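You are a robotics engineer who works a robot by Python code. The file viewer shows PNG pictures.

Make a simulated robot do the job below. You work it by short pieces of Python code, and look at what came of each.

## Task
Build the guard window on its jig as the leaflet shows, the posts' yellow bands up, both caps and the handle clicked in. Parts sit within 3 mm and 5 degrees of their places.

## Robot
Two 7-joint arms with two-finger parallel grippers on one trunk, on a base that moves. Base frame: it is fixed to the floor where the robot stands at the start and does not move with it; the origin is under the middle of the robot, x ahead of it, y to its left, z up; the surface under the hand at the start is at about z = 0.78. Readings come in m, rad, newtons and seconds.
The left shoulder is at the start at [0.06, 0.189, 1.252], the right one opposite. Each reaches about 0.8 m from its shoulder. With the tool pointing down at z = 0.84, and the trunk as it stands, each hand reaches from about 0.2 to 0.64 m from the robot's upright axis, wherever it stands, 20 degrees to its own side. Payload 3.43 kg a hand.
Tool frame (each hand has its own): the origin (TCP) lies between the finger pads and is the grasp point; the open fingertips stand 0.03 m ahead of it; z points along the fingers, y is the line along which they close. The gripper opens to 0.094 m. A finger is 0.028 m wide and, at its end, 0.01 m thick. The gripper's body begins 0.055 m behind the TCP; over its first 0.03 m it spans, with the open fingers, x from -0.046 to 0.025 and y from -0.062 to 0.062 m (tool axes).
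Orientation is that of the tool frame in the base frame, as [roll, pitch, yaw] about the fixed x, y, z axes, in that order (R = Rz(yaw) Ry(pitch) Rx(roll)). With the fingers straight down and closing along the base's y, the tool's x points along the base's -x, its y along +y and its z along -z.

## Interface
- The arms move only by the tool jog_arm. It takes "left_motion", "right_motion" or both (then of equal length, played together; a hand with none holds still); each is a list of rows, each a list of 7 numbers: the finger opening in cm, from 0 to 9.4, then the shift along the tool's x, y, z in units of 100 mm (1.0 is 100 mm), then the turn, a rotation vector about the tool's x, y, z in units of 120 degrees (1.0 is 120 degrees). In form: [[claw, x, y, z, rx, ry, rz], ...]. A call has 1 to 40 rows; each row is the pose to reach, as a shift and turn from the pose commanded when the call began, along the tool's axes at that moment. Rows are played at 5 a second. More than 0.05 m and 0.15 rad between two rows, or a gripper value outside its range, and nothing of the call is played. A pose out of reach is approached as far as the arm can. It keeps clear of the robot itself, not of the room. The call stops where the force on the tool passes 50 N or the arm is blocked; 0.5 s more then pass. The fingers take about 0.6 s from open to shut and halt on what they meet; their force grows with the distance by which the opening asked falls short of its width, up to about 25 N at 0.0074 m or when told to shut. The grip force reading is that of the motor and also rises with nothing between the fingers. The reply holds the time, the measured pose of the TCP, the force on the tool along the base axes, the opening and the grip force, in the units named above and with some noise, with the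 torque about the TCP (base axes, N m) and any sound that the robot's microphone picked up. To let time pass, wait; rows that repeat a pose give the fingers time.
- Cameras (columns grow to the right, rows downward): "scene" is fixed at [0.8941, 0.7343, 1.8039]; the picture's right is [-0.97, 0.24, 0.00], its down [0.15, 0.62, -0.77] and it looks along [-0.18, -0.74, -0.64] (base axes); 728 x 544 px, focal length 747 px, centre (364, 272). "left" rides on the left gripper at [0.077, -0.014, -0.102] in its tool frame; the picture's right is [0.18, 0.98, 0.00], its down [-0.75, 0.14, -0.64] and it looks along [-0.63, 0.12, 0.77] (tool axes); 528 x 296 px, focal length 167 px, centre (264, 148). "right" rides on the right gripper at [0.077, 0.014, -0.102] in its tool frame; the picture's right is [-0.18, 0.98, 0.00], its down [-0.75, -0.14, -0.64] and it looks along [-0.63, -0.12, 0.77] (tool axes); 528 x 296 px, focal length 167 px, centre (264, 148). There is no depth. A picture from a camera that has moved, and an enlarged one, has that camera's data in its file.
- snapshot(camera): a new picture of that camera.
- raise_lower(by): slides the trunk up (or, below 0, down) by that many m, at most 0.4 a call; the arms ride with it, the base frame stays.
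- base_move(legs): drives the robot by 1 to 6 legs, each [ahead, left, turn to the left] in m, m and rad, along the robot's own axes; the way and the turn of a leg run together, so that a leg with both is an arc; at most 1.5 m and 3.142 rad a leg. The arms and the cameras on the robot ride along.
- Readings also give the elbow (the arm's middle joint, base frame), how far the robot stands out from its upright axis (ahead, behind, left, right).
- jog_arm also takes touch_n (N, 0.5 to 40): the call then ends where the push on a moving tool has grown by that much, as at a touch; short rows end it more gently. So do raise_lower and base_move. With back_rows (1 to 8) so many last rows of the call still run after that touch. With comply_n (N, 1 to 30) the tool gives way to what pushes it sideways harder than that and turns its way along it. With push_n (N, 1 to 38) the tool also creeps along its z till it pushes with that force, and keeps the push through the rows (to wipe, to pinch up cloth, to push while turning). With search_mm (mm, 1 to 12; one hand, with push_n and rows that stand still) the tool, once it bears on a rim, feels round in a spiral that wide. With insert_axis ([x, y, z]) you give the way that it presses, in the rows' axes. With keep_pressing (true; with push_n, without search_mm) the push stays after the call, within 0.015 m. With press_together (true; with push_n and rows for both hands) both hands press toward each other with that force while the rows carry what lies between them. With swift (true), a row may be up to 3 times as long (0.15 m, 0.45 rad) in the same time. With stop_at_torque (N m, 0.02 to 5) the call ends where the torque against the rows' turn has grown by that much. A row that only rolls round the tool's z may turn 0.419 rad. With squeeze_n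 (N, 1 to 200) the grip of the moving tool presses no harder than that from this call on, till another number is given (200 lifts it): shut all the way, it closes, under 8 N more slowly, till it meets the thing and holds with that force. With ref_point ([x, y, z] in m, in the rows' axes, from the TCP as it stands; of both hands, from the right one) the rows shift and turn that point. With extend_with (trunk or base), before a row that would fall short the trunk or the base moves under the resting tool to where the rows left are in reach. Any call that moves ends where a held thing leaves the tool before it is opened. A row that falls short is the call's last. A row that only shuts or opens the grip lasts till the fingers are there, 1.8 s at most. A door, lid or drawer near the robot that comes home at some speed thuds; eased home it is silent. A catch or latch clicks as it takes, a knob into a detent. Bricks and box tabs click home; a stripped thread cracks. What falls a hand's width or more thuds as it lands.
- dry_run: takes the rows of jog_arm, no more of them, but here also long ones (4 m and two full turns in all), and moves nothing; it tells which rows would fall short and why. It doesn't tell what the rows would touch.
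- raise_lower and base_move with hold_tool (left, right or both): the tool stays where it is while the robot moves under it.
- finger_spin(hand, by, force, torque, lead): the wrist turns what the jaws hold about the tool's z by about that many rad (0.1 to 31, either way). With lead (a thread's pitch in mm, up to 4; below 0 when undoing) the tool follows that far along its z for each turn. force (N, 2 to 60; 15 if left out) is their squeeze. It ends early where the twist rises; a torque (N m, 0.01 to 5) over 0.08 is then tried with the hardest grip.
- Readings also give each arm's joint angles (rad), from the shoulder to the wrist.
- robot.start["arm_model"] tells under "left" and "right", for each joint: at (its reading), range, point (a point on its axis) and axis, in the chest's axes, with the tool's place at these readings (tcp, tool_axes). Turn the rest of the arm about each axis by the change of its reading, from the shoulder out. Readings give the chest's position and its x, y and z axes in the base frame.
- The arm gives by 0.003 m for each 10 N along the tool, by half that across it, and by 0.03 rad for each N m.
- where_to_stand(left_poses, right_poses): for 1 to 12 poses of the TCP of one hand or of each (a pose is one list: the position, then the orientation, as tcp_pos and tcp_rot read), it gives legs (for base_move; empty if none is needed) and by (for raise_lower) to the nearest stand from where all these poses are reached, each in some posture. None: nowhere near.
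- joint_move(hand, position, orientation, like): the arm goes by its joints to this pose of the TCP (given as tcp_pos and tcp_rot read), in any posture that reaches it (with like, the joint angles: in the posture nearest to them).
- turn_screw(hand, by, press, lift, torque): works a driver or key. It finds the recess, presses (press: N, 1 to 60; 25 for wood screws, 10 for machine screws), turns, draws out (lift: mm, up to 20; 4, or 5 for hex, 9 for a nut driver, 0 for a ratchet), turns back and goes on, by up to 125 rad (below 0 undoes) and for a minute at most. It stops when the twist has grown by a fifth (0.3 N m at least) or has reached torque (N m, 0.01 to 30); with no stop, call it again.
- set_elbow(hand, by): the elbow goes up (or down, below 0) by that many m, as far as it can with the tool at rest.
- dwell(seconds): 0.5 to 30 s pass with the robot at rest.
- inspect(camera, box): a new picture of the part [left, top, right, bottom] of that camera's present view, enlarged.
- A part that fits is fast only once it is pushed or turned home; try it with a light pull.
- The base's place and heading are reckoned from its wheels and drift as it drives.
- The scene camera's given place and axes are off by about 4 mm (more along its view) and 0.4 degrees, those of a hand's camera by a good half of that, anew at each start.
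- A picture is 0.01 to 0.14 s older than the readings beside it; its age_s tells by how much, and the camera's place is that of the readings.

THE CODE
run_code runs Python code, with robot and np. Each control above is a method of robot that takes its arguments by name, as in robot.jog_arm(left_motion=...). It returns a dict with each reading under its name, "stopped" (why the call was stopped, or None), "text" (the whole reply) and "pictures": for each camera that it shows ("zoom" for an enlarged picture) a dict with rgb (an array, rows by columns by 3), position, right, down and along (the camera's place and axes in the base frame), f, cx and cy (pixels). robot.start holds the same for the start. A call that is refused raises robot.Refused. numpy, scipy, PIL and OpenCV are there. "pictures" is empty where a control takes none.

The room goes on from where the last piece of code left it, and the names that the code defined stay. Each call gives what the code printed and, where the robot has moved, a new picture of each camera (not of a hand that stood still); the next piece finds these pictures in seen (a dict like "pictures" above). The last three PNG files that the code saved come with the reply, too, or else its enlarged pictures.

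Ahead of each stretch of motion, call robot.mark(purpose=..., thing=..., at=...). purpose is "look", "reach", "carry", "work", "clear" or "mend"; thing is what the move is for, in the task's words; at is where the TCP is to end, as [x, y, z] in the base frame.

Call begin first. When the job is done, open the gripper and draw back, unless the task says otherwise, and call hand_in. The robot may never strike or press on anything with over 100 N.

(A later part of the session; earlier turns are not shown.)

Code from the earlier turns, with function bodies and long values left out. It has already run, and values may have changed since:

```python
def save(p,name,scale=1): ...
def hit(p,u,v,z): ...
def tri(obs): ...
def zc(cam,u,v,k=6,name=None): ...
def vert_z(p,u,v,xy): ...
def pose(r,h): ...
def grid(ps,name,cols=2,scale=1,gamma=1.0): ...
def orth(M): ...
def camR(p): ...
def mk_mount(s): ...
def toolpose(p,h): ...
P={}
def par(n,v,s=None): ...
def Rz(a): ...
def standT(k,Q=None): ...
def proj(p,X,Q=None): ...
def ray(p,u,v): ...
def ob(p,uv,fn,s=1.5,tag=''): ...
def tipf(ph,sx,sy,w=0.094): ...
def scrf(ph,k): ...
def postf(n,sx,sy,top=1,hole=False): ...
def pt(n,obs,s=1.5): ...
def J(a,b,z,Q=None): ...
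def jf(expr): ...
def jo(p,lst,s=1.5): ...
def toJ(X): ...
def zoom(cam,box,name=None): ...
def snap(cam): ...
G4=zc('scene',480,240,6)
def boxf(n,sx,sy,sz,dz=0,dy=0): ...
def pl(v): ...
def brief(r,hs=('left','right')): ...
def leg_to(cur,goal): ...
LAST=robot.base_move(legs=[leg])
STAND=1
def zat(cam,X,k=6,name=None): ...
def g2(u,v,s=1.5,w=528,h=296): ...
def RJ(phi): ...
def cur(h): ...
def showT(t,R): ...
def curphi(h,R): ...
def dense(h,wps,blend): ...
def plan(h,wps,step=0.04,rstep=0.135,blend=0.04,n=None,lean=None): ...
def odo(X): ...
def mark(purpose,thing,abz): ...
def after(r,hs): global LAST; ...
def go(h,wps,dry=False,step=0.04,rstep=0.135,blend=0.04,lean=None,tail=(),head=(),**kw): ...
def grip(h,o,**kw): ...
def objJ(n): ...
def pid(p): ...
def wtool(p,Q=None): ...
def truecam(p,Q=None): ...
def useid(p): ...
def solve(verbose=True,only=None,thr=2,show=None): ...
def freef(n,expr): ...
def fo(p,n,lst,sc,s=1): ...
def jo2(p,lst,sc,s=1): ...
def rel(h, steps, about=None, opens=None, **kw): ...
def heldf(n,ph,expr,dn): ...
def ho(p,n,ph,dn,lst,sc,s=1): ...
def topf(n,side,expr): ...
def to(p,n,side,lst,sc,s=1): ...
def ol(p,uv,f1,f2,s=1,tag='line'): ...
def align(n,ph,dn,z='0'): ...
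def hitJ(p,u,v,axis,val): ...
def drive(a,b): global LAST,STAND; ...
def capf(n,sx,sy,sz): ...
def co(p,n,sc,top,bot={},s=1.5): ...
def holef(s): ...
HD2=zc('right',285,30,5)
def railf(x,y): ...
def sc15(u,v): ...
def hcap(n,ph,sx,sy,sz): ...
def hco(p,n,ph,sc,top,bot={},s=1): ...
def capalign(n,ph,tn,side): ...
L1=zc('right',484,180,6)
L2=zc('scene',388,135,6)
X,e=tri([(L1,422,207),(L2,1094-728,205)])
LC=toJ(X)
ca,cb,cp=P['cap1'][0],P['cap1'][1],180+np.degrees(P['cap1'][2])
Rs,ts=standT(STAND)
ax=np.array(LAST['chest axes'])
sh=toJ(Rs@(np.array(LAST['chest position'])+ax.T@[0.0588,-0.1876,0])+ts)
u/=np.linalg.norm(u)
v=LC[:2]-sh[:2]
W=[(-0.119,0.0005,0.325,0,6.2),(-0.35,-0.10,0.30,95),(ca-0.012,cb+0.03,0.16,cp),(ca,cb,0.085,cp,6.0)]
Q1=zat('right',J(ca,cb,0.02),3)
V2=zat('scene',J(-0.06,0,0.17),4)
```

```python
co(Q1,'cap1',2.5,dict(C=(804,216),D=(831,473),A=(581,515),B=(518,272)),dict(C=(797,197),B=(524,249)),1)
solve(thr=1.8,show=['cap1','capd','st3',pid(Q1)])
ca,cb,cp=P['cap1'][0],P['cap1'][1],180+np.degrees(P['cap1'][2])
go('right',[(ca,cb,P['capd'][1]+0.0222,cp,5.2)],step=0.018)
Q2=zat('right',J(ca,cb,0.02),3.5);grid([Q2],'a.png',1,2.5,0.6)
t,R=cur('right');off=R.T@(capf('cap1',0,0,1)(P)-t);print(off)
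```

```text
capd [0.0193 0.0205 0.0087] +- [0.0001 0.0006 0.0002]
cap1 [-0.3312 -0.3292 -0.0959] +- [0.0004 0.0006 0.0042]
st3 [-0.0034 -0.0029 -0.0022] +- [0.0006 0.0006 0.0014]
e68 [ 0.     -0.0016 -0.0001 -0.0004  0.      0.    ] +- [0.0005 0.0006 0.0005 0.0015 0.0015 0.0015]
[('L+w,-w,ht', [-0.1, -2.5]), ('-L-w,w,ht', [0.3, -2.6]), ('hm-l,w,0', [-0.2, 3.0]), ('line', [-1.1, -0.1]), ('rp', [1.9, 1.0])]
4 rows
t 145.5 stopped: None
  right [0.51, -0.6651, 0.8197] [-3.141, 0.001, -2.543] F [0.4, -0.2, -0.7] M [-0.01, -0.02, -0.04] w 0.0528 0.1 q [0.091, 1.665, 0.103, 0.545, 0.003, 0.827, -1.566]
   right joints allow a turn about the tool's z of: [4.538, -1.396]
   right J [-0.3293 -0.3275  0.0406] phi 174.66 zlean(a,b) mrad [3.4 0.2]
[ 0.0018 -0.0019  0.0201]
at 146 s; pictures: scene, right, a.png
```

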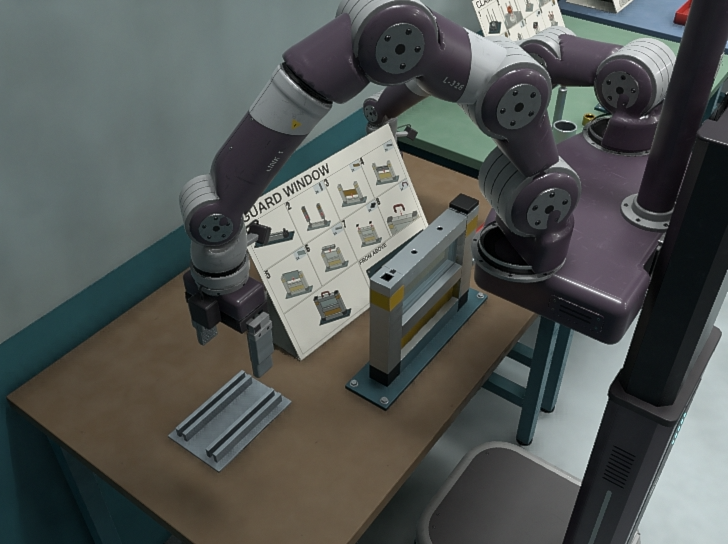

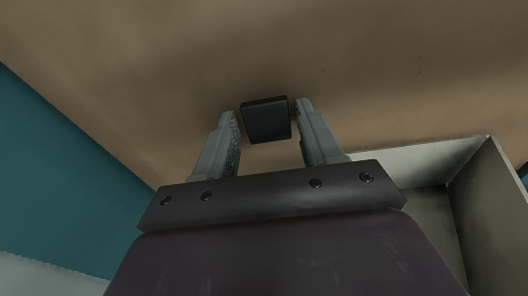

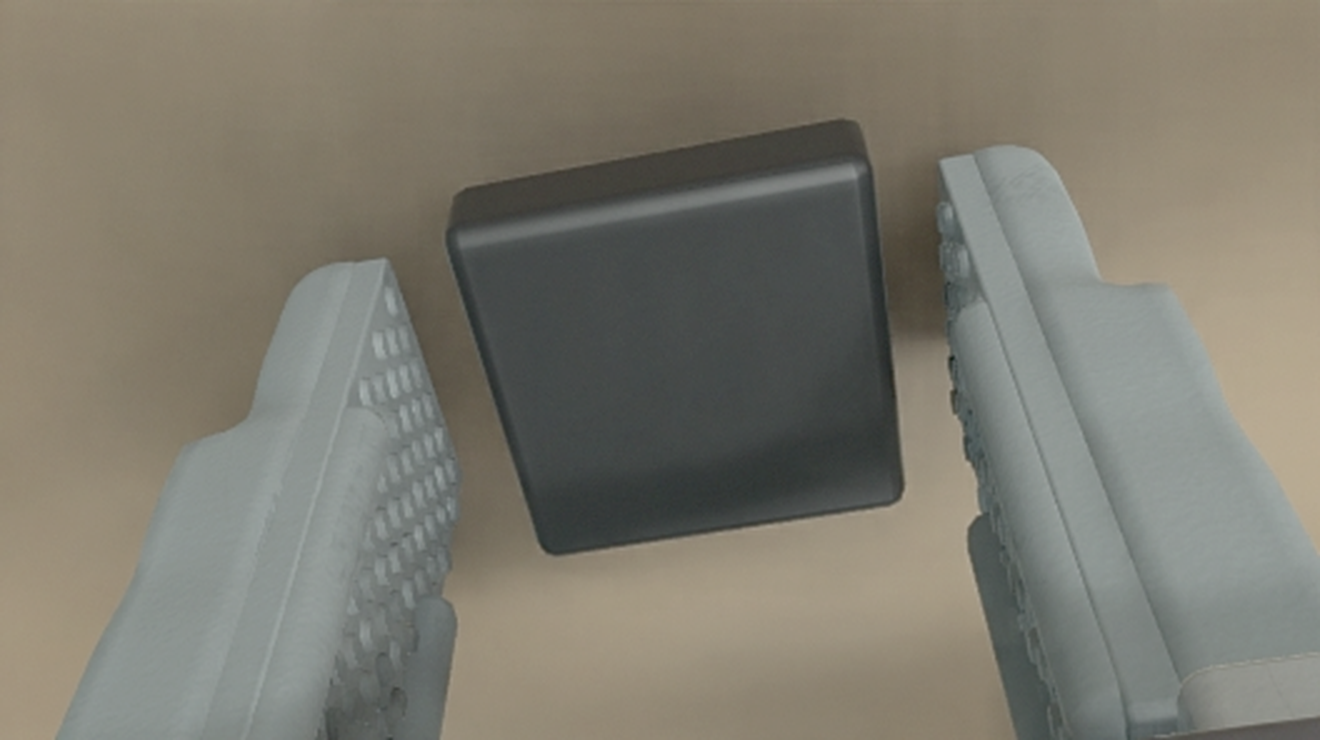

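```python
r=rel('right',[(0,0,0.0008),(0,0,0.0008)],opens=[4.8,0])
assert 0.036<r['right_width']<0.0415
t,R=cur('right');tj=toJ(t)
mark('carry','second cap',(0.12,0,0.2765))
go('right',[(tj[0]-0.008,tj[1]+0.01,0.13),(-0.335,-0.14,0.335,178),(0.08,-0.005,0.33,180),(0.1195,-0.0003,0.295,180)],blend=[0.03,0.07,0.025],lean='keep')
Q4=zc('right',264,115,3);Q5=zat('scene',J(0.12,0,0.27),6);grid([Q4],'a.png',1,2.5,0.6);grid([Q5],'b.png',1,1.5,0.6)
```

```text
t 146.9 stopped: None
  right [0.5103, -0.6669, 0.8216] [-3.14, 0.001, -2.549] F [-0.6, -0.9, 0.1] M [0.0, 0.0, 0.01] w 0.0392 24.9 q [0.089, 1.656, 0.108, 0.55, 0.003, 0.824, -1.557]
   right joints allow a turn about the tool's z of: [4.538, -1.396]
   right J [-0.3299 -0.3285  0.0425] phi 174.08 zlean(a,b) mrad [ 2.2 -3.1]
23 rows
t 151.9 stopped: None
  right [0.6438, -0.1238, 1.0751] [-3.14, 0.003, -2.448] F [0.6, -0.6, 0.4] M [-0.01, 0.0, -0.01] w 0.0389 24.9 q [-1.107, 0.571, 0.419, 1.405, 0.002, 0.74, -0.461]
   right joints allow a turn about the tool's z of: [3.316, -2.443]
   right J [0.1188 0.0013 0.2964] phi 179.92 zlean(a,b) mrad [ 4.8 -1.5]
at 152 s; pictures: scene, right, a.png, b.png
```

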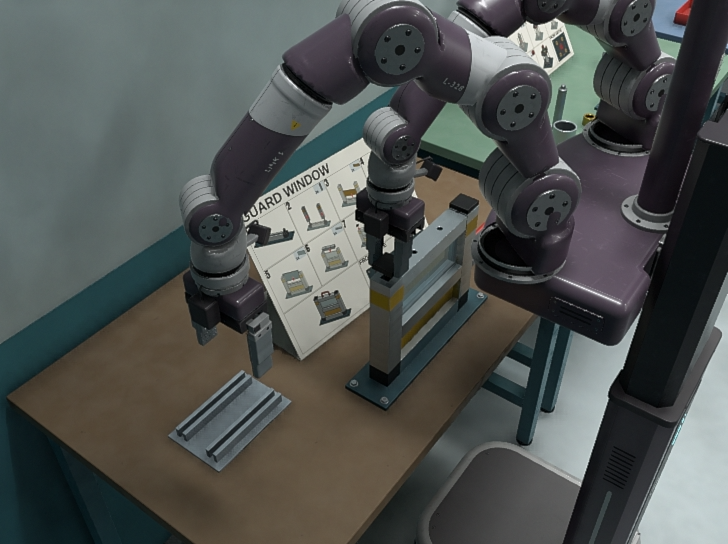

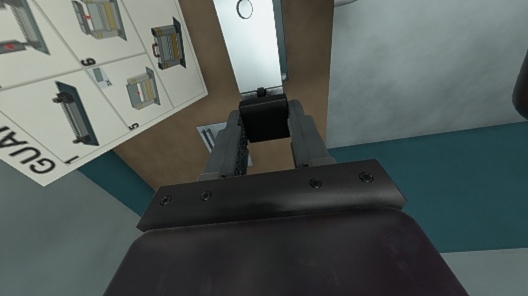

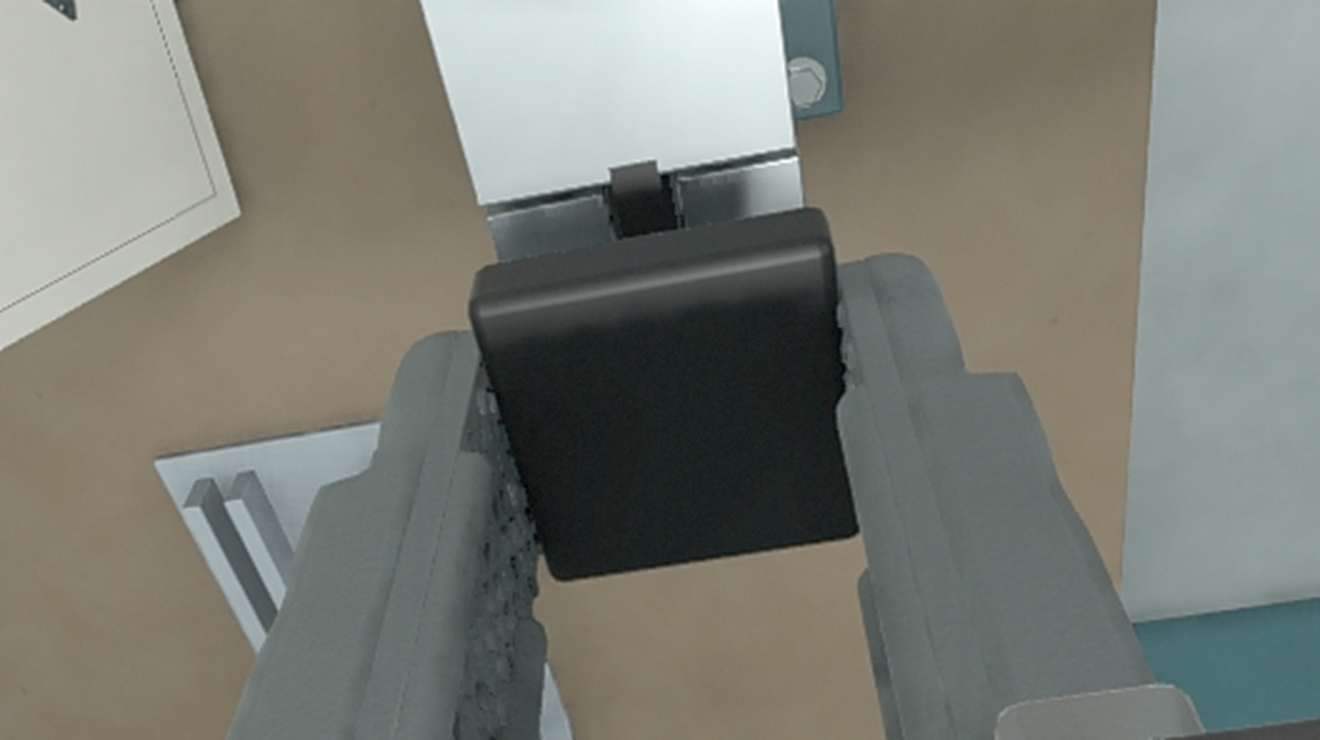

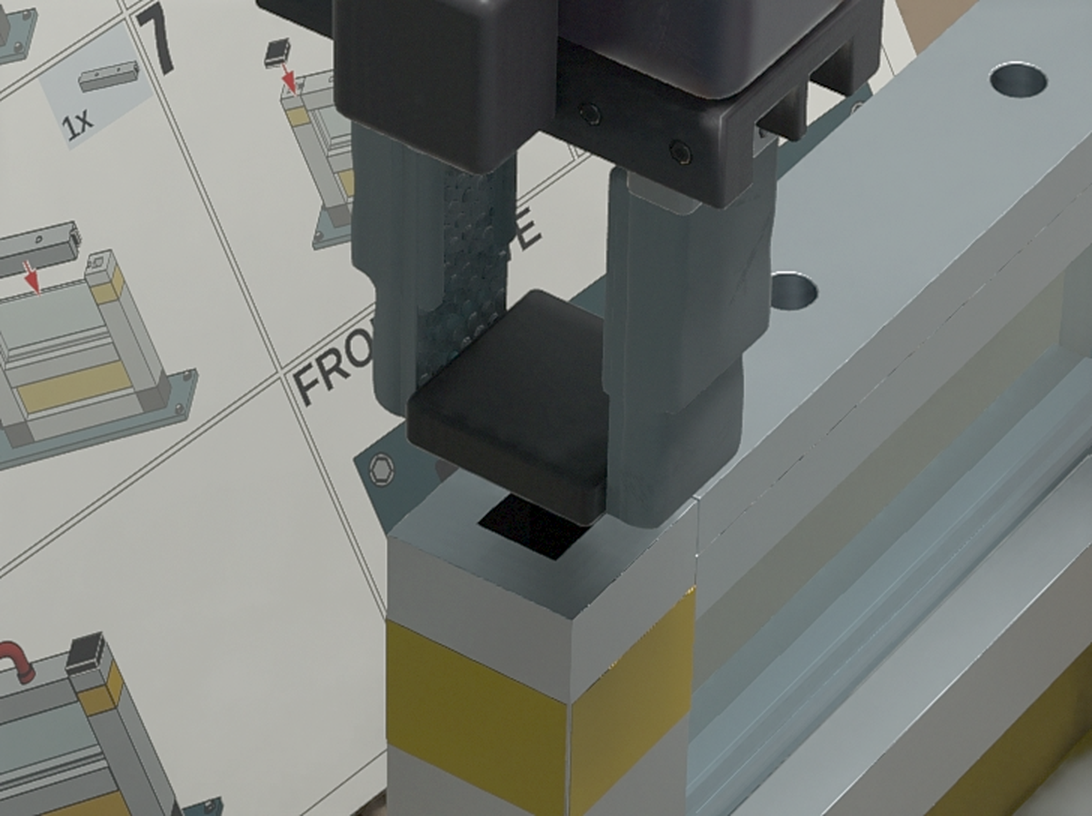

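```python
to(Q5,'tL7',1,[((387,534),'w,-w'),((571,620),'w,w'),((695,499),'-w,w'),((477,523),'h,-h'),((555,560),'h,h')],1.5)
to(Q4,'tL7',1,[((488,217),'-w,-w'),((798,157),'-w,w')],2.5,0.8)
ob(Q4,g2(217,194,2.5),lambda Q:Q['leafc'],0.8,'leafc')
par('hc1',[0,0,-0.022,0,0,0],[.001,.0005,.001,.005,.02,.005])
hco(Q4,'hc1',Q4,2.5,dict(D=(470,305),A=(831,241),B=(857,535),C=(556,580)),dict(D=(480,268),A=(819,208)))
hco(Q5,'hc1',Q4,1.5,dict(C=(409,404),B=(594,487),D=(536,288)),dict(C=(407,441),B=(589,527)),1.5)
solve(thr=1.8,show=['hc1','tL7','st3',pid(Q4)])
c,d,rv=capalign('hc1',Q4,'tL7',1)
assert np.abs(d[:2]).max()<0.005
r=rel('right',[(d[0]*0.5,d[1]*0.5,-0.002,*(rv*0.5)),(d[0]*0.7,d[1]*0.7,d[2]+0.005,*(rv*0.7)),(d[0]*0.7,d[1]*0.7,d[2]+0.003,*(rv*0.7))],about=c)
Q4b=zc('right',264,115,3);Q5=zat('scene',J(0.12,0,0.27),6);grid([Q4b],'a.png',1,2.5,0.6);grid([Q5],'b.png',1,1.5,0.6)
capalign('hc1',Q4b,'tL7',1)
```

```text
st3 [-0.0035 -0.0032 -0.002 ] +- [0.0006 0.0006 0.0013]
tL7 [-0.0003 -0.0004  0.003 ] +- [0.0002 0.0002 0.0053]
hc1 [ 0.0011 -0.0002 -0.0223 -0.0004 -0.0106 -0.0003] +- [0.0002 0.0001 0.0005 0.0043 0.0094 0.0032]
e71 [-0.0002 -0.0004 -0.0005  0.0001 -0.0003  0.0008] +- [0.0004 0.0004 0.0004 0.0013 0.0013 0.0014]
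[('L+w,-w,ht', [-0.1, -2.5]), ('-L-w,w,ht', [0.3, -2.6]), ('hm-l,w,0', [-0.2, 3.1]), ('line', [-1.1, -0.1]), ('rp', [2.0, 1.0]), ('hc1B', [-3.0, 0.2])]
stub [0.117  0.0012 0.2538] bore [ 0.1196 -0.0004  0.2444] shift [ 0.0026 -0.0016 -0.0094] turn [ 0.0013 -0.0055  0.0037]
t 152.9 stopped: None
  right [0.6468, -0.1237, 1.0683] [3.141, 0.003, -2.438] F [-0.5, 0.1, 0.0] M [-0.01, -0.01, 0.01] w 0.0389 25.0 q [-1.105, 0.593, 0.417, 1.388, 0.003, 0.738, -0.473]
   right joints allow a turn about the tool's z of: [3.491, -2.443]
   right J [ 0.1208 -0.0005  0.2901] phi -179.52 zlean(a,b) mrad [4.4 0.3]
stub [ 0.1196 -0.0003  0.248 ] bore [ 0.1196 -0.0004  0.2444] shift [-0.     -0.0001 -0.0036] turn [-0.0006 -0.0062 -0.0051]
at 153 s; pictures: scene, right, a.png, b.png
```

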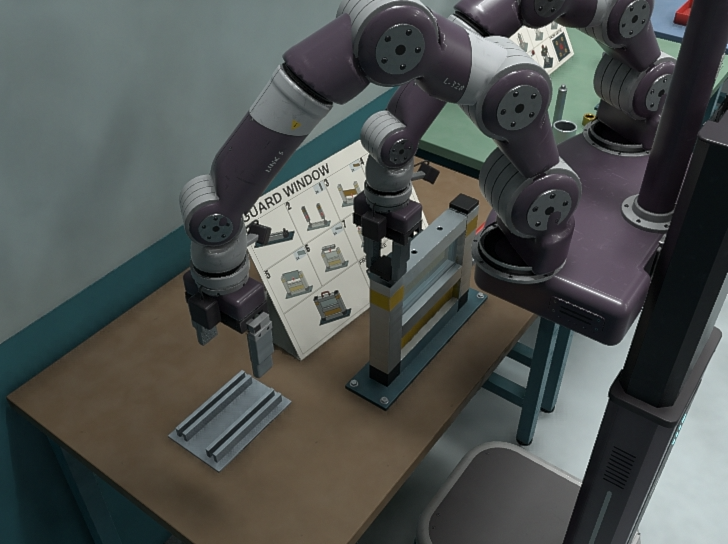

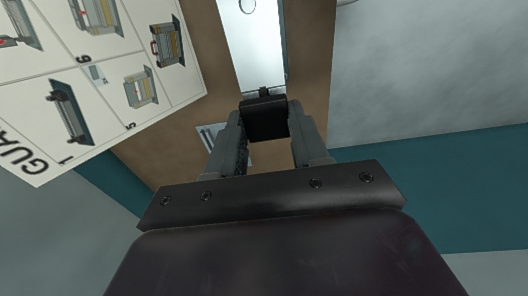

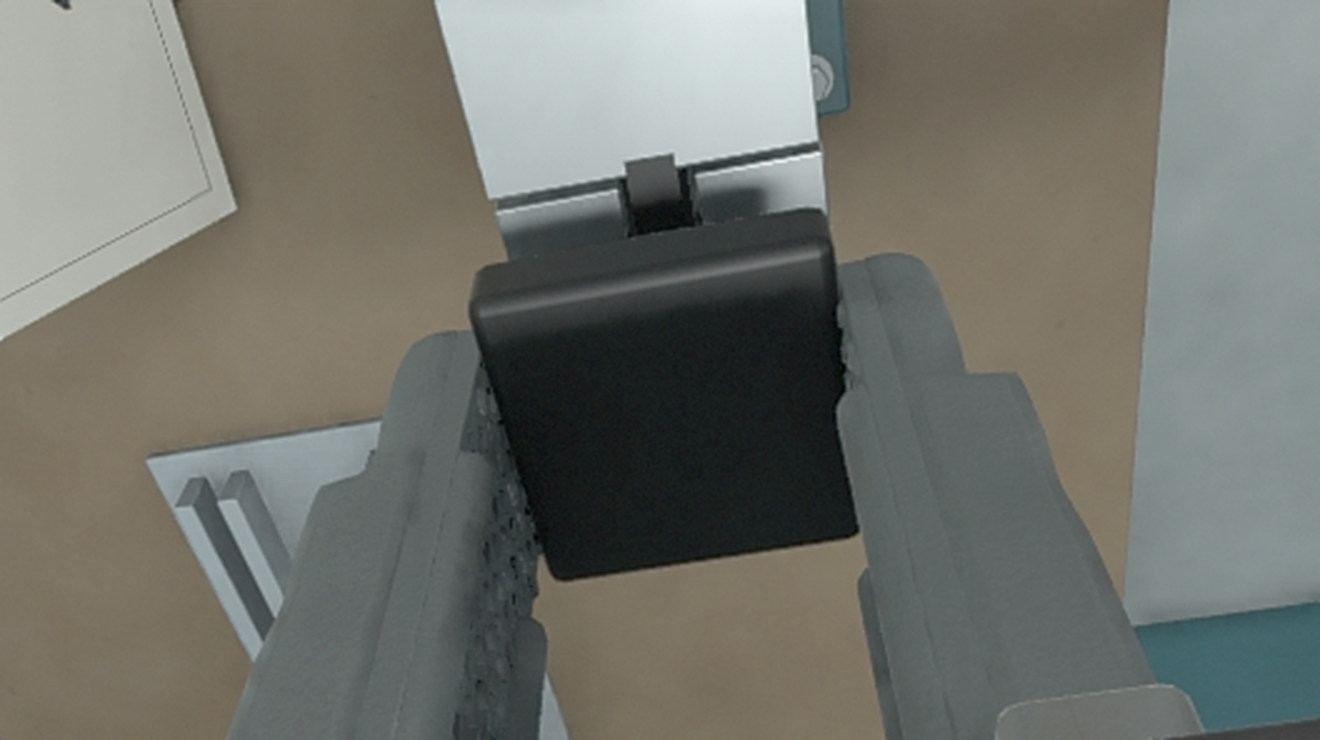

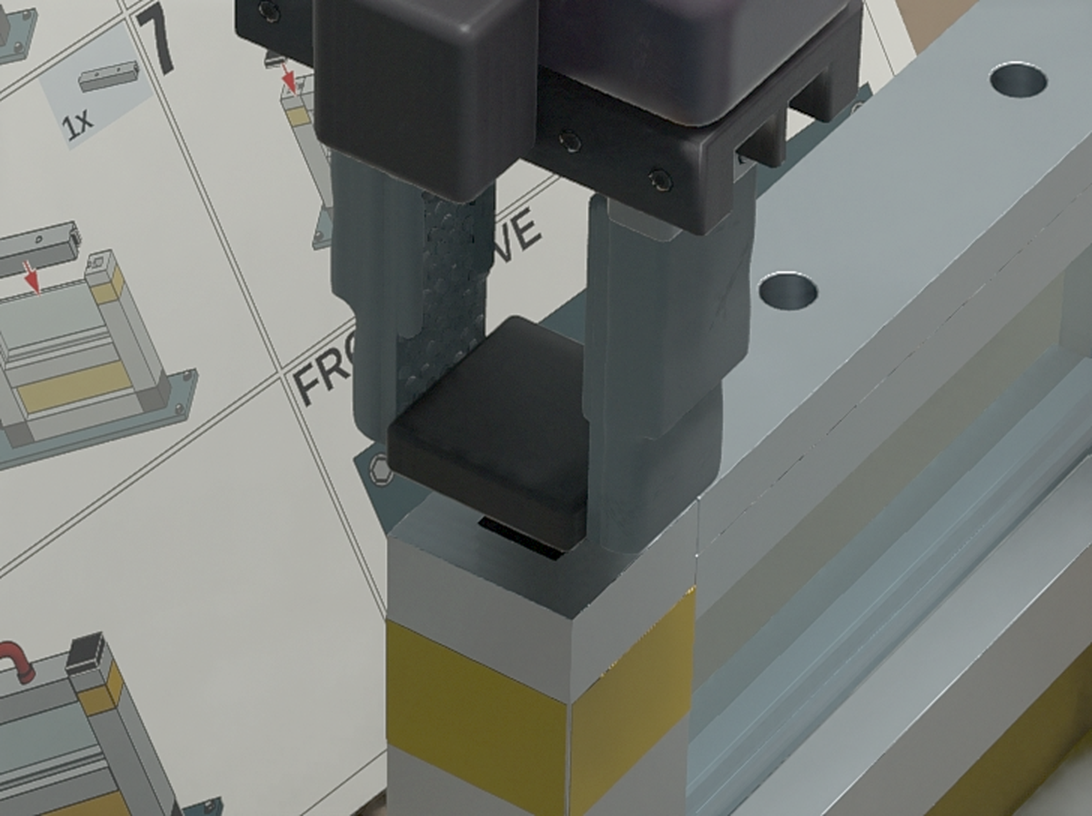

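```python
to(Q4b,'tL7',1,[((496,211),'-w,-w'),((821,152),'-w,w')],2.5,0.8)
hco(Q5,'hc1',Q4b,1.5,dict(C=(389,430),D=(514,314)),dict(C=(387,467)),1.5)
solve(False);c,d,rv=capalign('hc1',Q4b,'tL7',1)
assert np.abs(d[:2]).max()<0.002
mark('work','second cap',(0.12,0,0.2765))
r=rel('right',[(d[0]*0.7,d[1]*0.7,-z) for z in np.arange(0.0015,0.0256,0.0015)],touch_n=26)
Q4c=zc('right',264,115,3);Q5=zat('scene',J(0.12,0,0.27),6);grid([Q4c],'a.png',1,2,0.6);grid([Q5],'b.png',1,1.5,0.6)
capalign('hc1',Q4c,'tL7',1)
```

```text
stub [ 0.1194 -0.0013  0.2483] bore [ 0.1196 -0.0004  0.2444] shift [ 0.0002  0.0009 -0.0039] turn [-0.0001 -0.0082 -0.0056]
t 157.0 stopped: stopped in row 17 (right hand): the force on the tool changed by as much as was asked; the commanded pose now lies on the row's line, as far along as the tool got
  right [0.6469, -0.1226, 1.0562] [3.141, 0.005, -2.438] F [-0.4, -0.2, 1.9] M [0.04, -0.1, -0.05] w 0.0389 25.0 q [-1.107, 0.614, 0.429, 1.381, 0.005, 0.71, -0.473]
   right joints allow a turn about the tool's z of: [3.491, -2.443] | heard: snap | stopped in row 17 (right hand): the force on the tool changed by as much as was asked; the commanded pose now lies on the row's line, as far along as the tool got
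   right J [ 0.1214 -0.0001  0.2767] phi -179.61 zlean(a,b) mrad [6.8 2.2]
stub [0.1202 0.0001 0.2347] bore [ 0.1196 -0.0004  0.2444] shift [-0.0006 -0.0005  0.0097] turn [-0.0022 -0.0058 -0.0044]
at 157 s; pictures: scene, right, a.png, b.png
```

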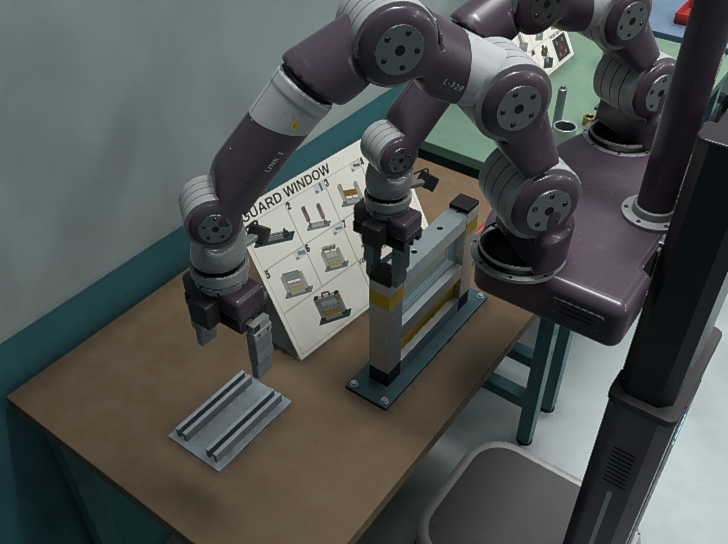

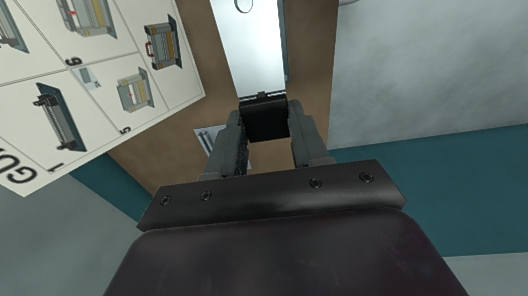

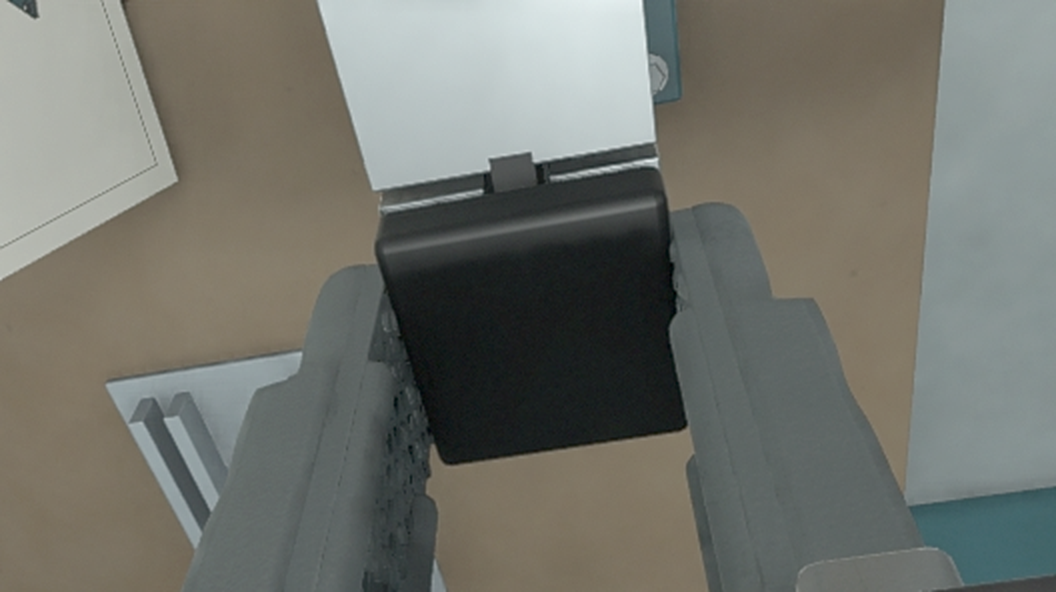

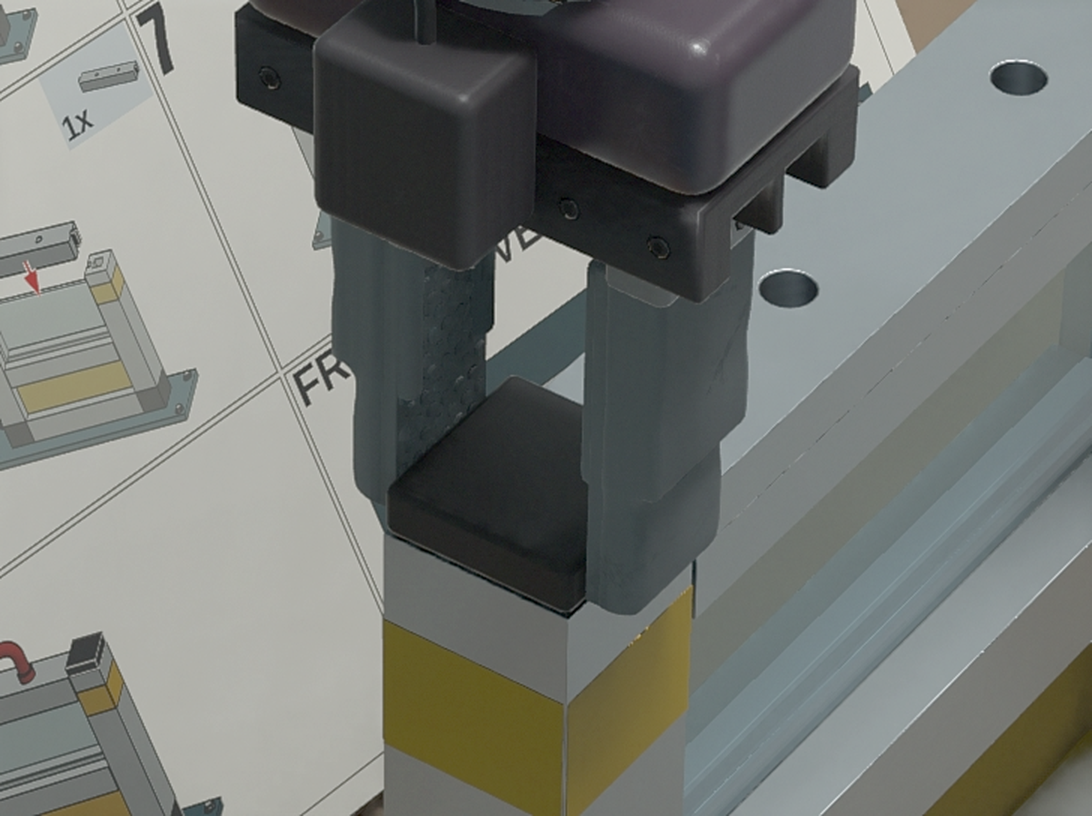

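```python
r=rel('right',[(0,0,0.001),(0,0,0.0018),(0,0,0.0018),(0,0,0.0018)])
HC=np.array([toJ(P['h%d'%i]) for i in (1,2,3,4)]);print(HC)
hc=HC.mean(0);hv=(HC[0]+HC[1]-HC[2]-HC[3]);hyaw=np.arctan2(hv[1],hv[0]);print(hc,np.degrees(hyaw))
def inplane(p,u,v):
    o,d=ray(p,u,v);oj=Rz(-hyaw)@(toJ(o)-[hc[0],hc[1],0]);dj=Rz(-hyaw)@(toJ(o+d)-toJ(o));return oj-dj*oj[1]/dj[1]
print('bar axis',inplane(G4,1091-728,219),inplane(G4,1120-728,192))
print('collar tops',inplane(G4,1035.5-728,333),inplane(G4,1145.5-728,223),'collar bottoms',inplane(G4,1034-728,349),inplane(G4,1144-728,238))
print('tube dia',np.linalg.norm(hit(HD2,*g2(354,120),P['zt'][0]+0.06)-hit(HD2,*g2(418,112),P['zt'][0]+0.06)))
```

```text
t 157.9 stopped: None
  right [0.6449, -0.123, 1.0558] [3.141, 0.011, -2.441] F [1.6, 1.1, -3.4] M [0.14, -0.19, -0.02] w 0.0389 24.8 q [-1.105, 0.606, 0.435, 1.393, 0.007, 0.696, -0.476]
   right joints allow a turn about the tool's z of: [3.491, -2.443]
   right J [0.1211 0.0005 0.2767] phi -179.61 zlean(a,b) mrad [12.1 -1.3]
[[-0.2508 -0.0677  0.0153]
 [-0.2508 -0.0325  0.0144]
 [-0.3706 -0.0322  0.0155]
 [-0.3705 -0.0677  0.0159]]
[-0.3107 -0.05    0.0153] -0.062575579586681
bar axis [0.0066 0.     0.0533] [-0.0145  0.      0.0525]
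collar tops [0.0403 0.     0.023 ] [-0.0396  0.      0.023 ] collar bottoms [0.0401 0.     0.0155] [-0.0401  0.      0.0158]
tube dia 0.014161510600374337
at 158 s; pictures: scene
```

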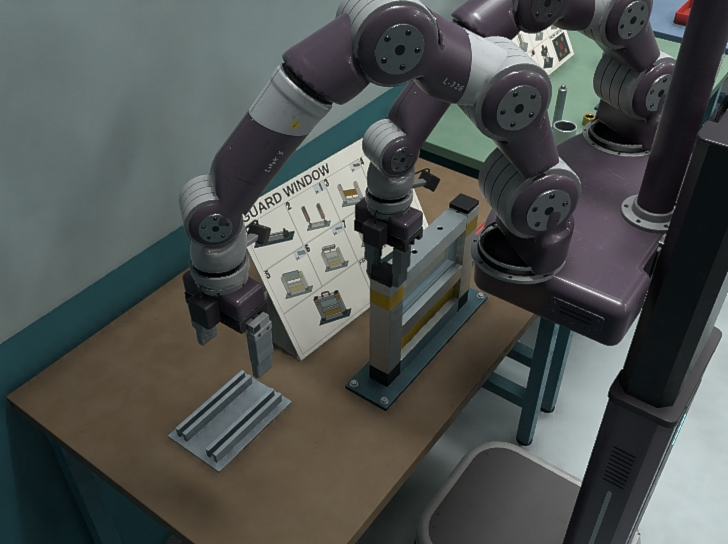

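```python
mark('reach','handle',(hc[0],hc[1],0.0665))
go('right',[(0.121,0.0005,0.325,180,6.0),(-0.27,-0.04,0.315,180,4.5),(hc[0],hc[1],0.12,180,4.0)],head=(5.8,5.8),blend=[0.018,0.06])
HD3=zat('right',J(hc[0],hc[1],0.04),2.2);grid([HD3],'a.png',1,2.5,0.8)
V3=zat('scene',J(0.0,0,0.24),4.6);grid([V3],'b.png',1,1.5,0.7)
```

```text
20 rows
t 162.6 stopped: None
  right [0.3454, -0.4391, 0.9036] [3.141, -0.003, -2.447] F [0.2, -0.4, -0.5] M [0.0, 0.01, -0.04] w 0.041 0.2 q [0.113, 0.347, 1.204, 1.581, -0.363, 0.009, -1.319]
   right joints allow a turn about the tool's z of: [6.283, -4.189]
   right J [-0.3134 -0.0487  0.1239] phi 179.97 zlean(a,b) mrad [-3.   1.6]
at 163 s; pictures: scene, right, a.png, b.png
```

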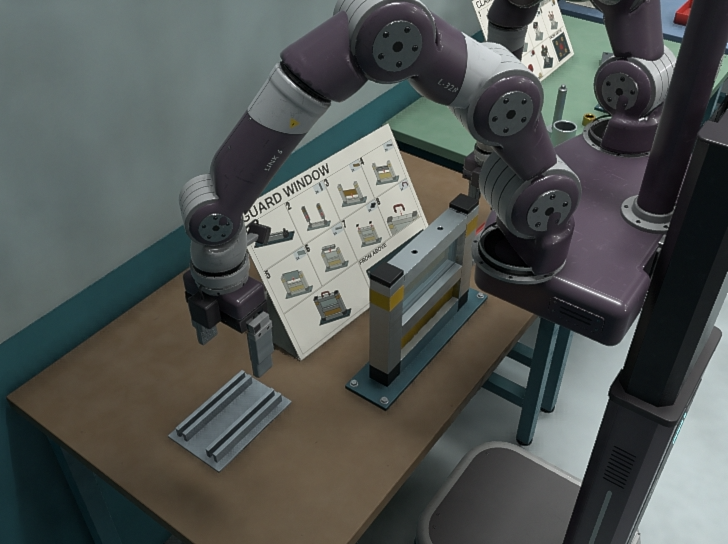

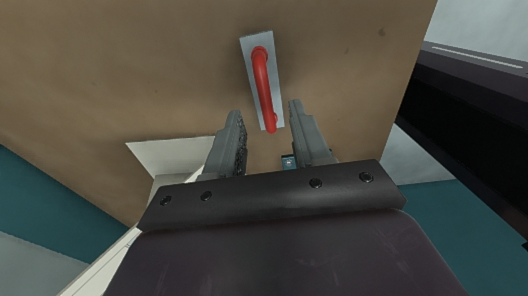

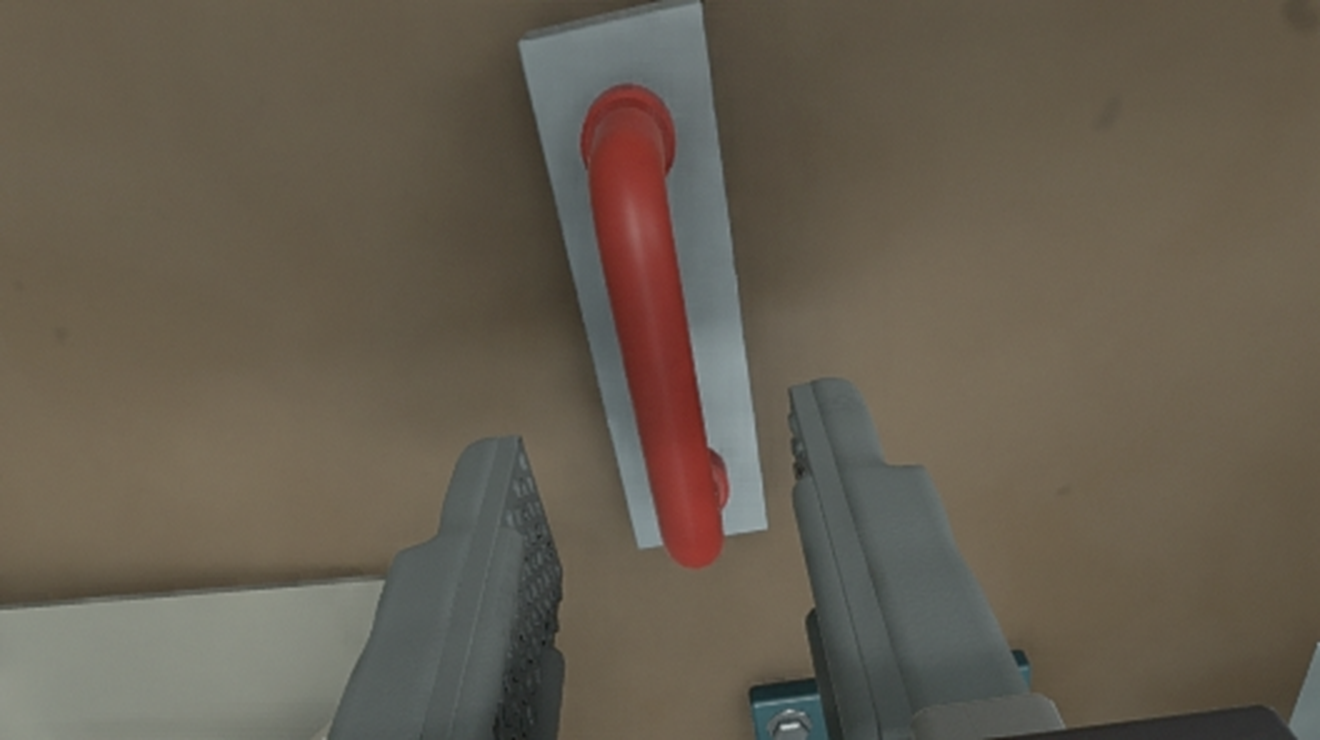

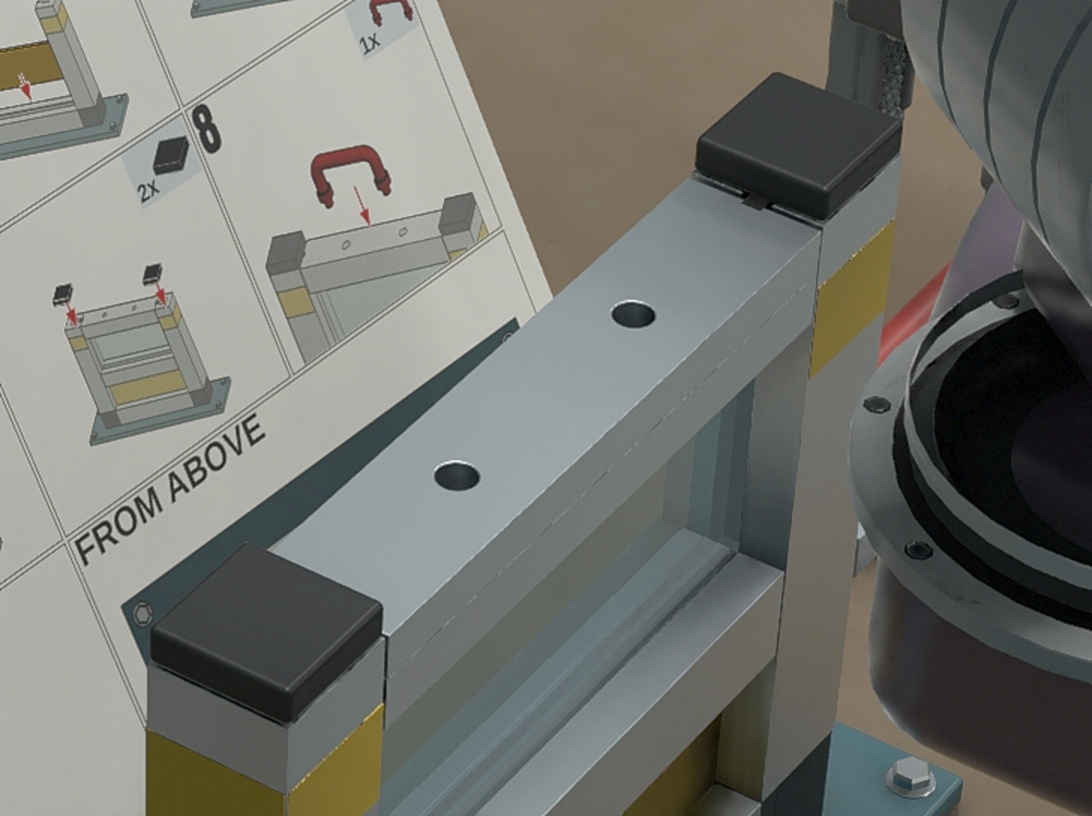

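```python
for uv,n in [((518,41),'h4'),((700,1),'h3'),((639,549),'h1'),((767,528),'h2')]: ob(HD3,g2(*uv,2.5),(lambda Q,n=n:Q[n]),0.6,n)
solve(thr=1.8,show=['st3',pid(HD3)])
HC=np.array([toJ(P['h%d'%i]) for i in (1,2,3,4)]);hc=HC.mean(0);hv=(HC[0]+HC[1]-HC[2]-HC[3]);hyaw=np.arctan2(hv[1],hv[0]);print(hc,np.degrees(hyaw))
for uv in [(637,250),(678,480)]: print('bar',toJ(hit(HD3,*g2(*uv,2.5),P['zt'][0]+0.053)))
print('collar',toJ(hit(HD3,*g2(628.5,141,2.5),P['zt'][0]+0.022)))
t,R=cur('right');tj=toJ(t);print(showT(t,R))
go('right',[(hc[0]+0.25*(tj[0]-hc[0]),hc[1]+0.25*(tj[1]-hc[1]),0.0675,180+np.degrees(hyaw),3.2)],step=0.02)
HD4=zat('right',J(hc[0],hc[1],0.04),1.8);grid([HD4],'a.png',1,2.5,0.8)
```

```text
st3 [-0.0034 -0.0035 -0.0019] +- [0.0006 0.0006 0.0013]
e75 [ 0.0004 -0.0005 -0.0001 -0.0004 -0.0002  0.0002] +- [0.0004 0.0004 0.0005 0.0015 0.0015 0.0014]
[('L+w,-w,ht', [-0.1, -2.5]), ('-L-w,w,ht', [0.3, -2.6]), ('hm-l,w,0', [-0.2, 3.1]), ('tipq', [1.5, 0.2]), ('line', [-1.1, -0.1]), ('rp', [2.0, 1.0]), ('hc1B', [-2.9, 0.2])]
[-0.3106 -0.0499  0.0154] -0.05890434819540762
bar [-0.3393 -0.05    0.053 ]
bar [-0.2914 -0.0507  0.053 ]
collar [-0.351  -0.0497  0.022 ]
J [-0.3133 -0.0496  0.1239] phi -180.00 zlean(a,b) mrad [-3.1  1.2]
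5 rows
t 164.0 stopped: None
  right [0.3479, -0.439, 0.8463] [-3.141, 0.0, -2.446] F [-0.3, 0.0, -1.0] M [0.03, -0.02, -0.02] w 0.0328 0.1 q [0.106, 0.492, 1.375, 1.272, -0.375, -0.002, -1.3]
   right joints allow a turn about the tool's z of: [6.283, -4.189]
   right J [-0.312  -0.0505  0.0667] phi -179.94 zlean(a,b) mrad [-0.9 -1.3]
at 164 s; pictures: scene, right, a.png
```

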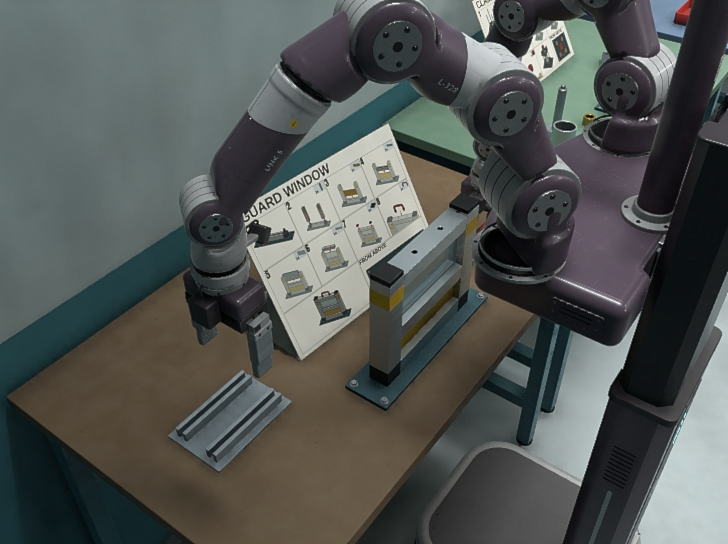

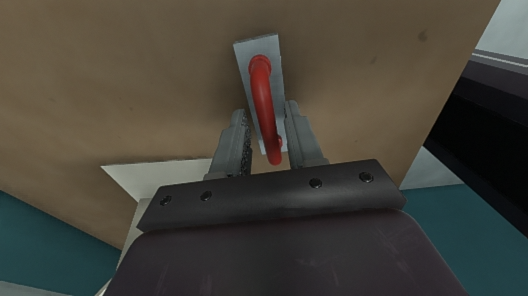

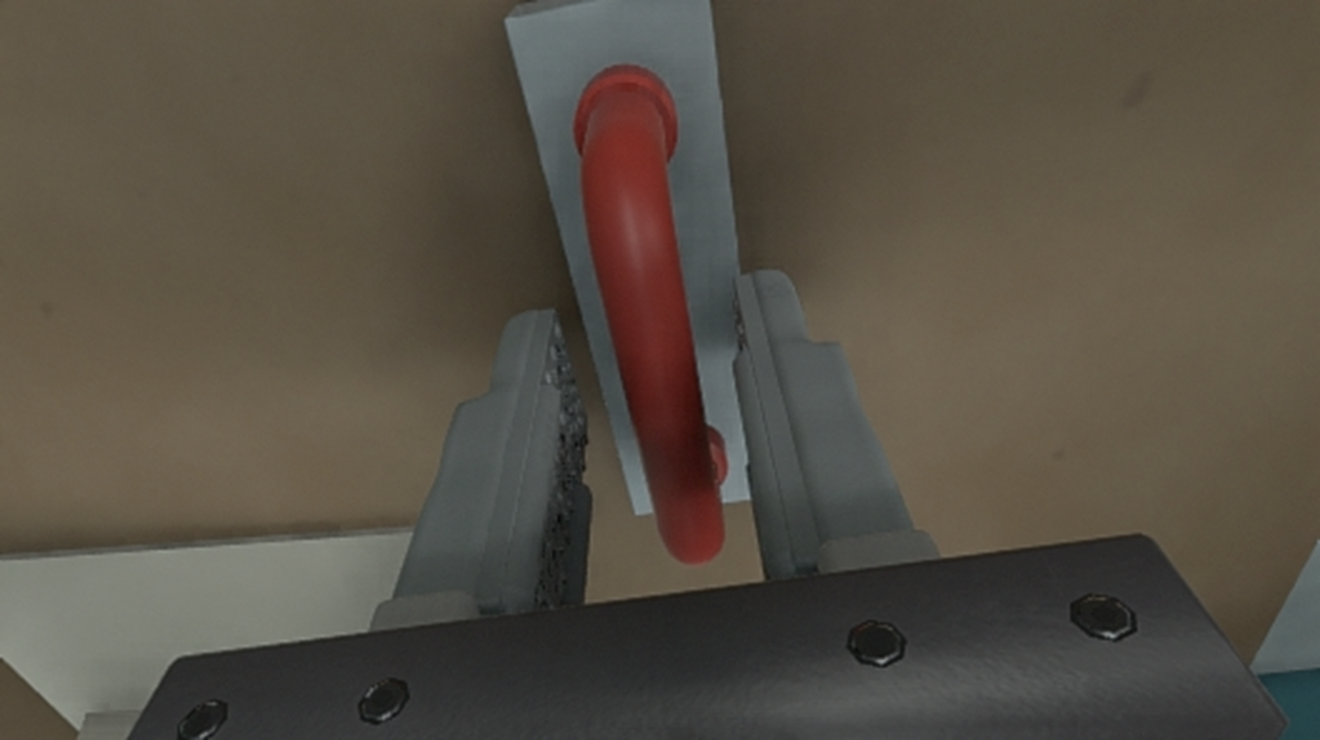

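```python
r=grip('right',0)
assert 0.010<r['right_width']<0.017
t,R=cur('right');tj=toJ(t);hoff=R.T@(J(hc[0],hc[1],hc[2])-t);print(hoff)
mark('carry','handle',(0,0,0.296))
r=rel('right',[(0,0,z) for z in (0.004,0.012,0.025,0.05,0.08,0.10)])
HD5=zc('right',264,108,1.8);grid([HD5],'a.png',1,2.5,0.8)
```

```text
t 164.6 stopped: None
  right [0.3482, -0.4392, 0.8459] [-3.141, -0.002, -2.446] F [0.9, 0.3, -0.3] M [-0.04, 0.03, -0.04] w 0.0125 25.1 q [0.105, 0.492, 1.379, 1.267, -0.374, 0.002, -1.299]
   right joints allow a turn about the tool's z of: [6.283, -4.189]
   right J [-0.3119 -0.0507  0.0663] phi -179.94 zlean(a,b) mrad [-1.9 -0.4]
[-0.0014  0.0008  0.0509]
t 166.3 stopped: None
  right [0.3464, -0.4376, 0.9471] [3.141, -0.002, -2.446] F [0.2, 0.1, -0.1] M [-0.03, -0.01, -0.01] w 0.0125 24.8 q [0.105, 0.339, 0.946, 1.854, -0.382, 0.002, -1.29]
   right joints allow a turn about the tool's z of: [6.283, -4.189]
   right J [-0.3111 -0.0497  0.1671] phi 180.00 zlean(a,b) mrad [-1.3 -0.2]
at 166 s; pictures: scene, right, a.png
```

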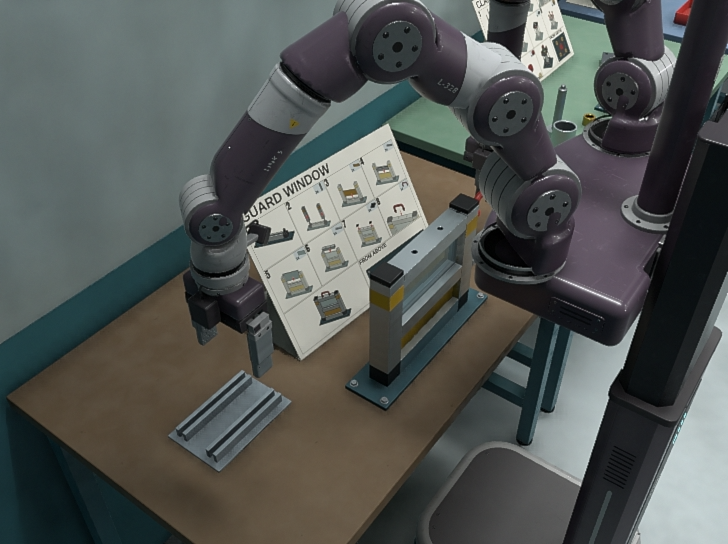

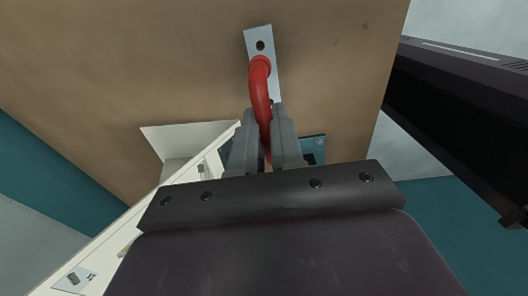

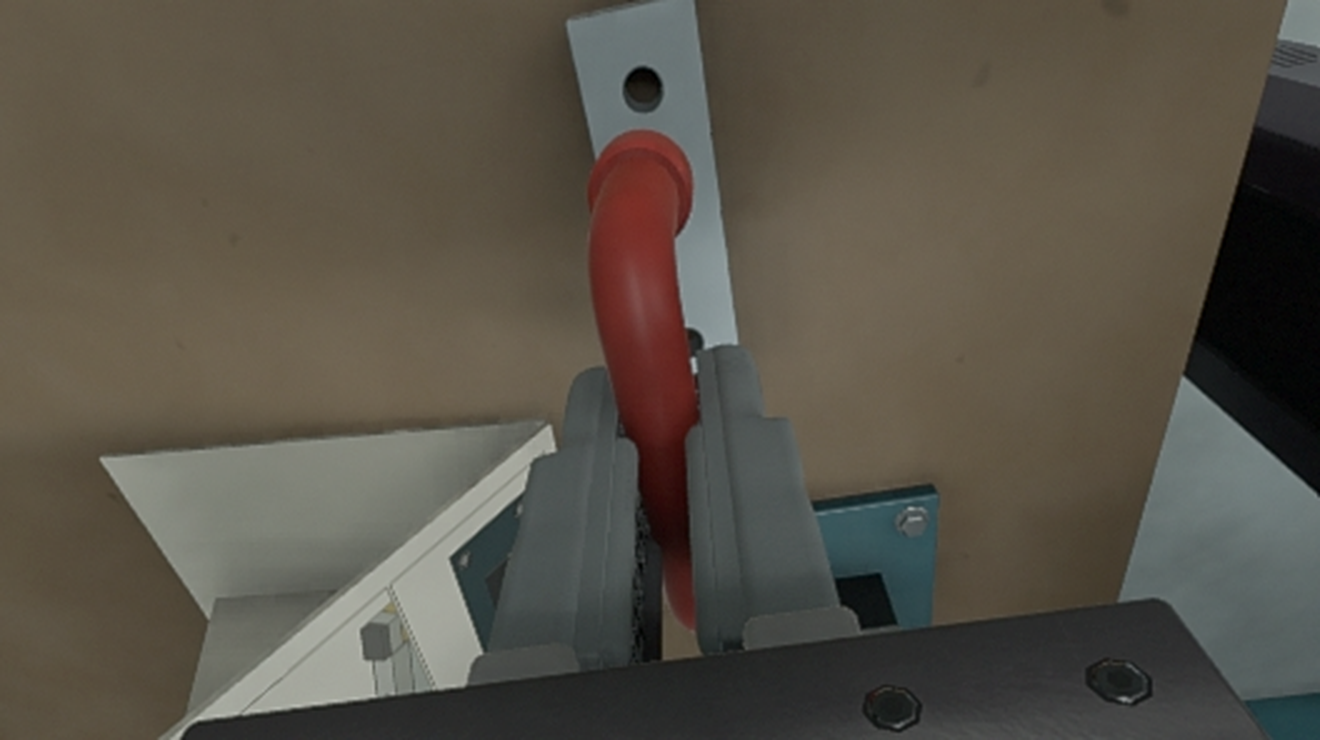

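```python
go('right',[(-0.27,-0.035,0.36,180),(-0.035,-0.001,0.352,180),(-0.0018,-0.0003,0.325,180)],blend=[0.07,0.02],lean='keep')
HD6=zc('right',262,75,3.5);HD7=zat('scene',J(0,0,0.275),6);grid([HD6],'a.png',1,2.5,0.8);grid([HD7],'b.png',1,2,0.7)
```

```text
13 rows
t 169.3 stopped: None
  right [0.5562, -0.2016, 1.103] [3.141, -0.001, -2.446] F [0.3, 0.1, -0.7] M [0.01, 0.0, 0.03] w 0.0125 25.6 q [-0.951, 0.525, -0.072, 2.15, -0.003, 0.538, -0.614]
   right joints allow a turn about the tool's z of: [3.491, -2.269]
   right J [-0.0003 -0.0013  0.3234] phi -179.90 zlean(a,b) mrad [-3.9 -1.7]
at 169 s; pictures: scene, right, a.png, b.png
```

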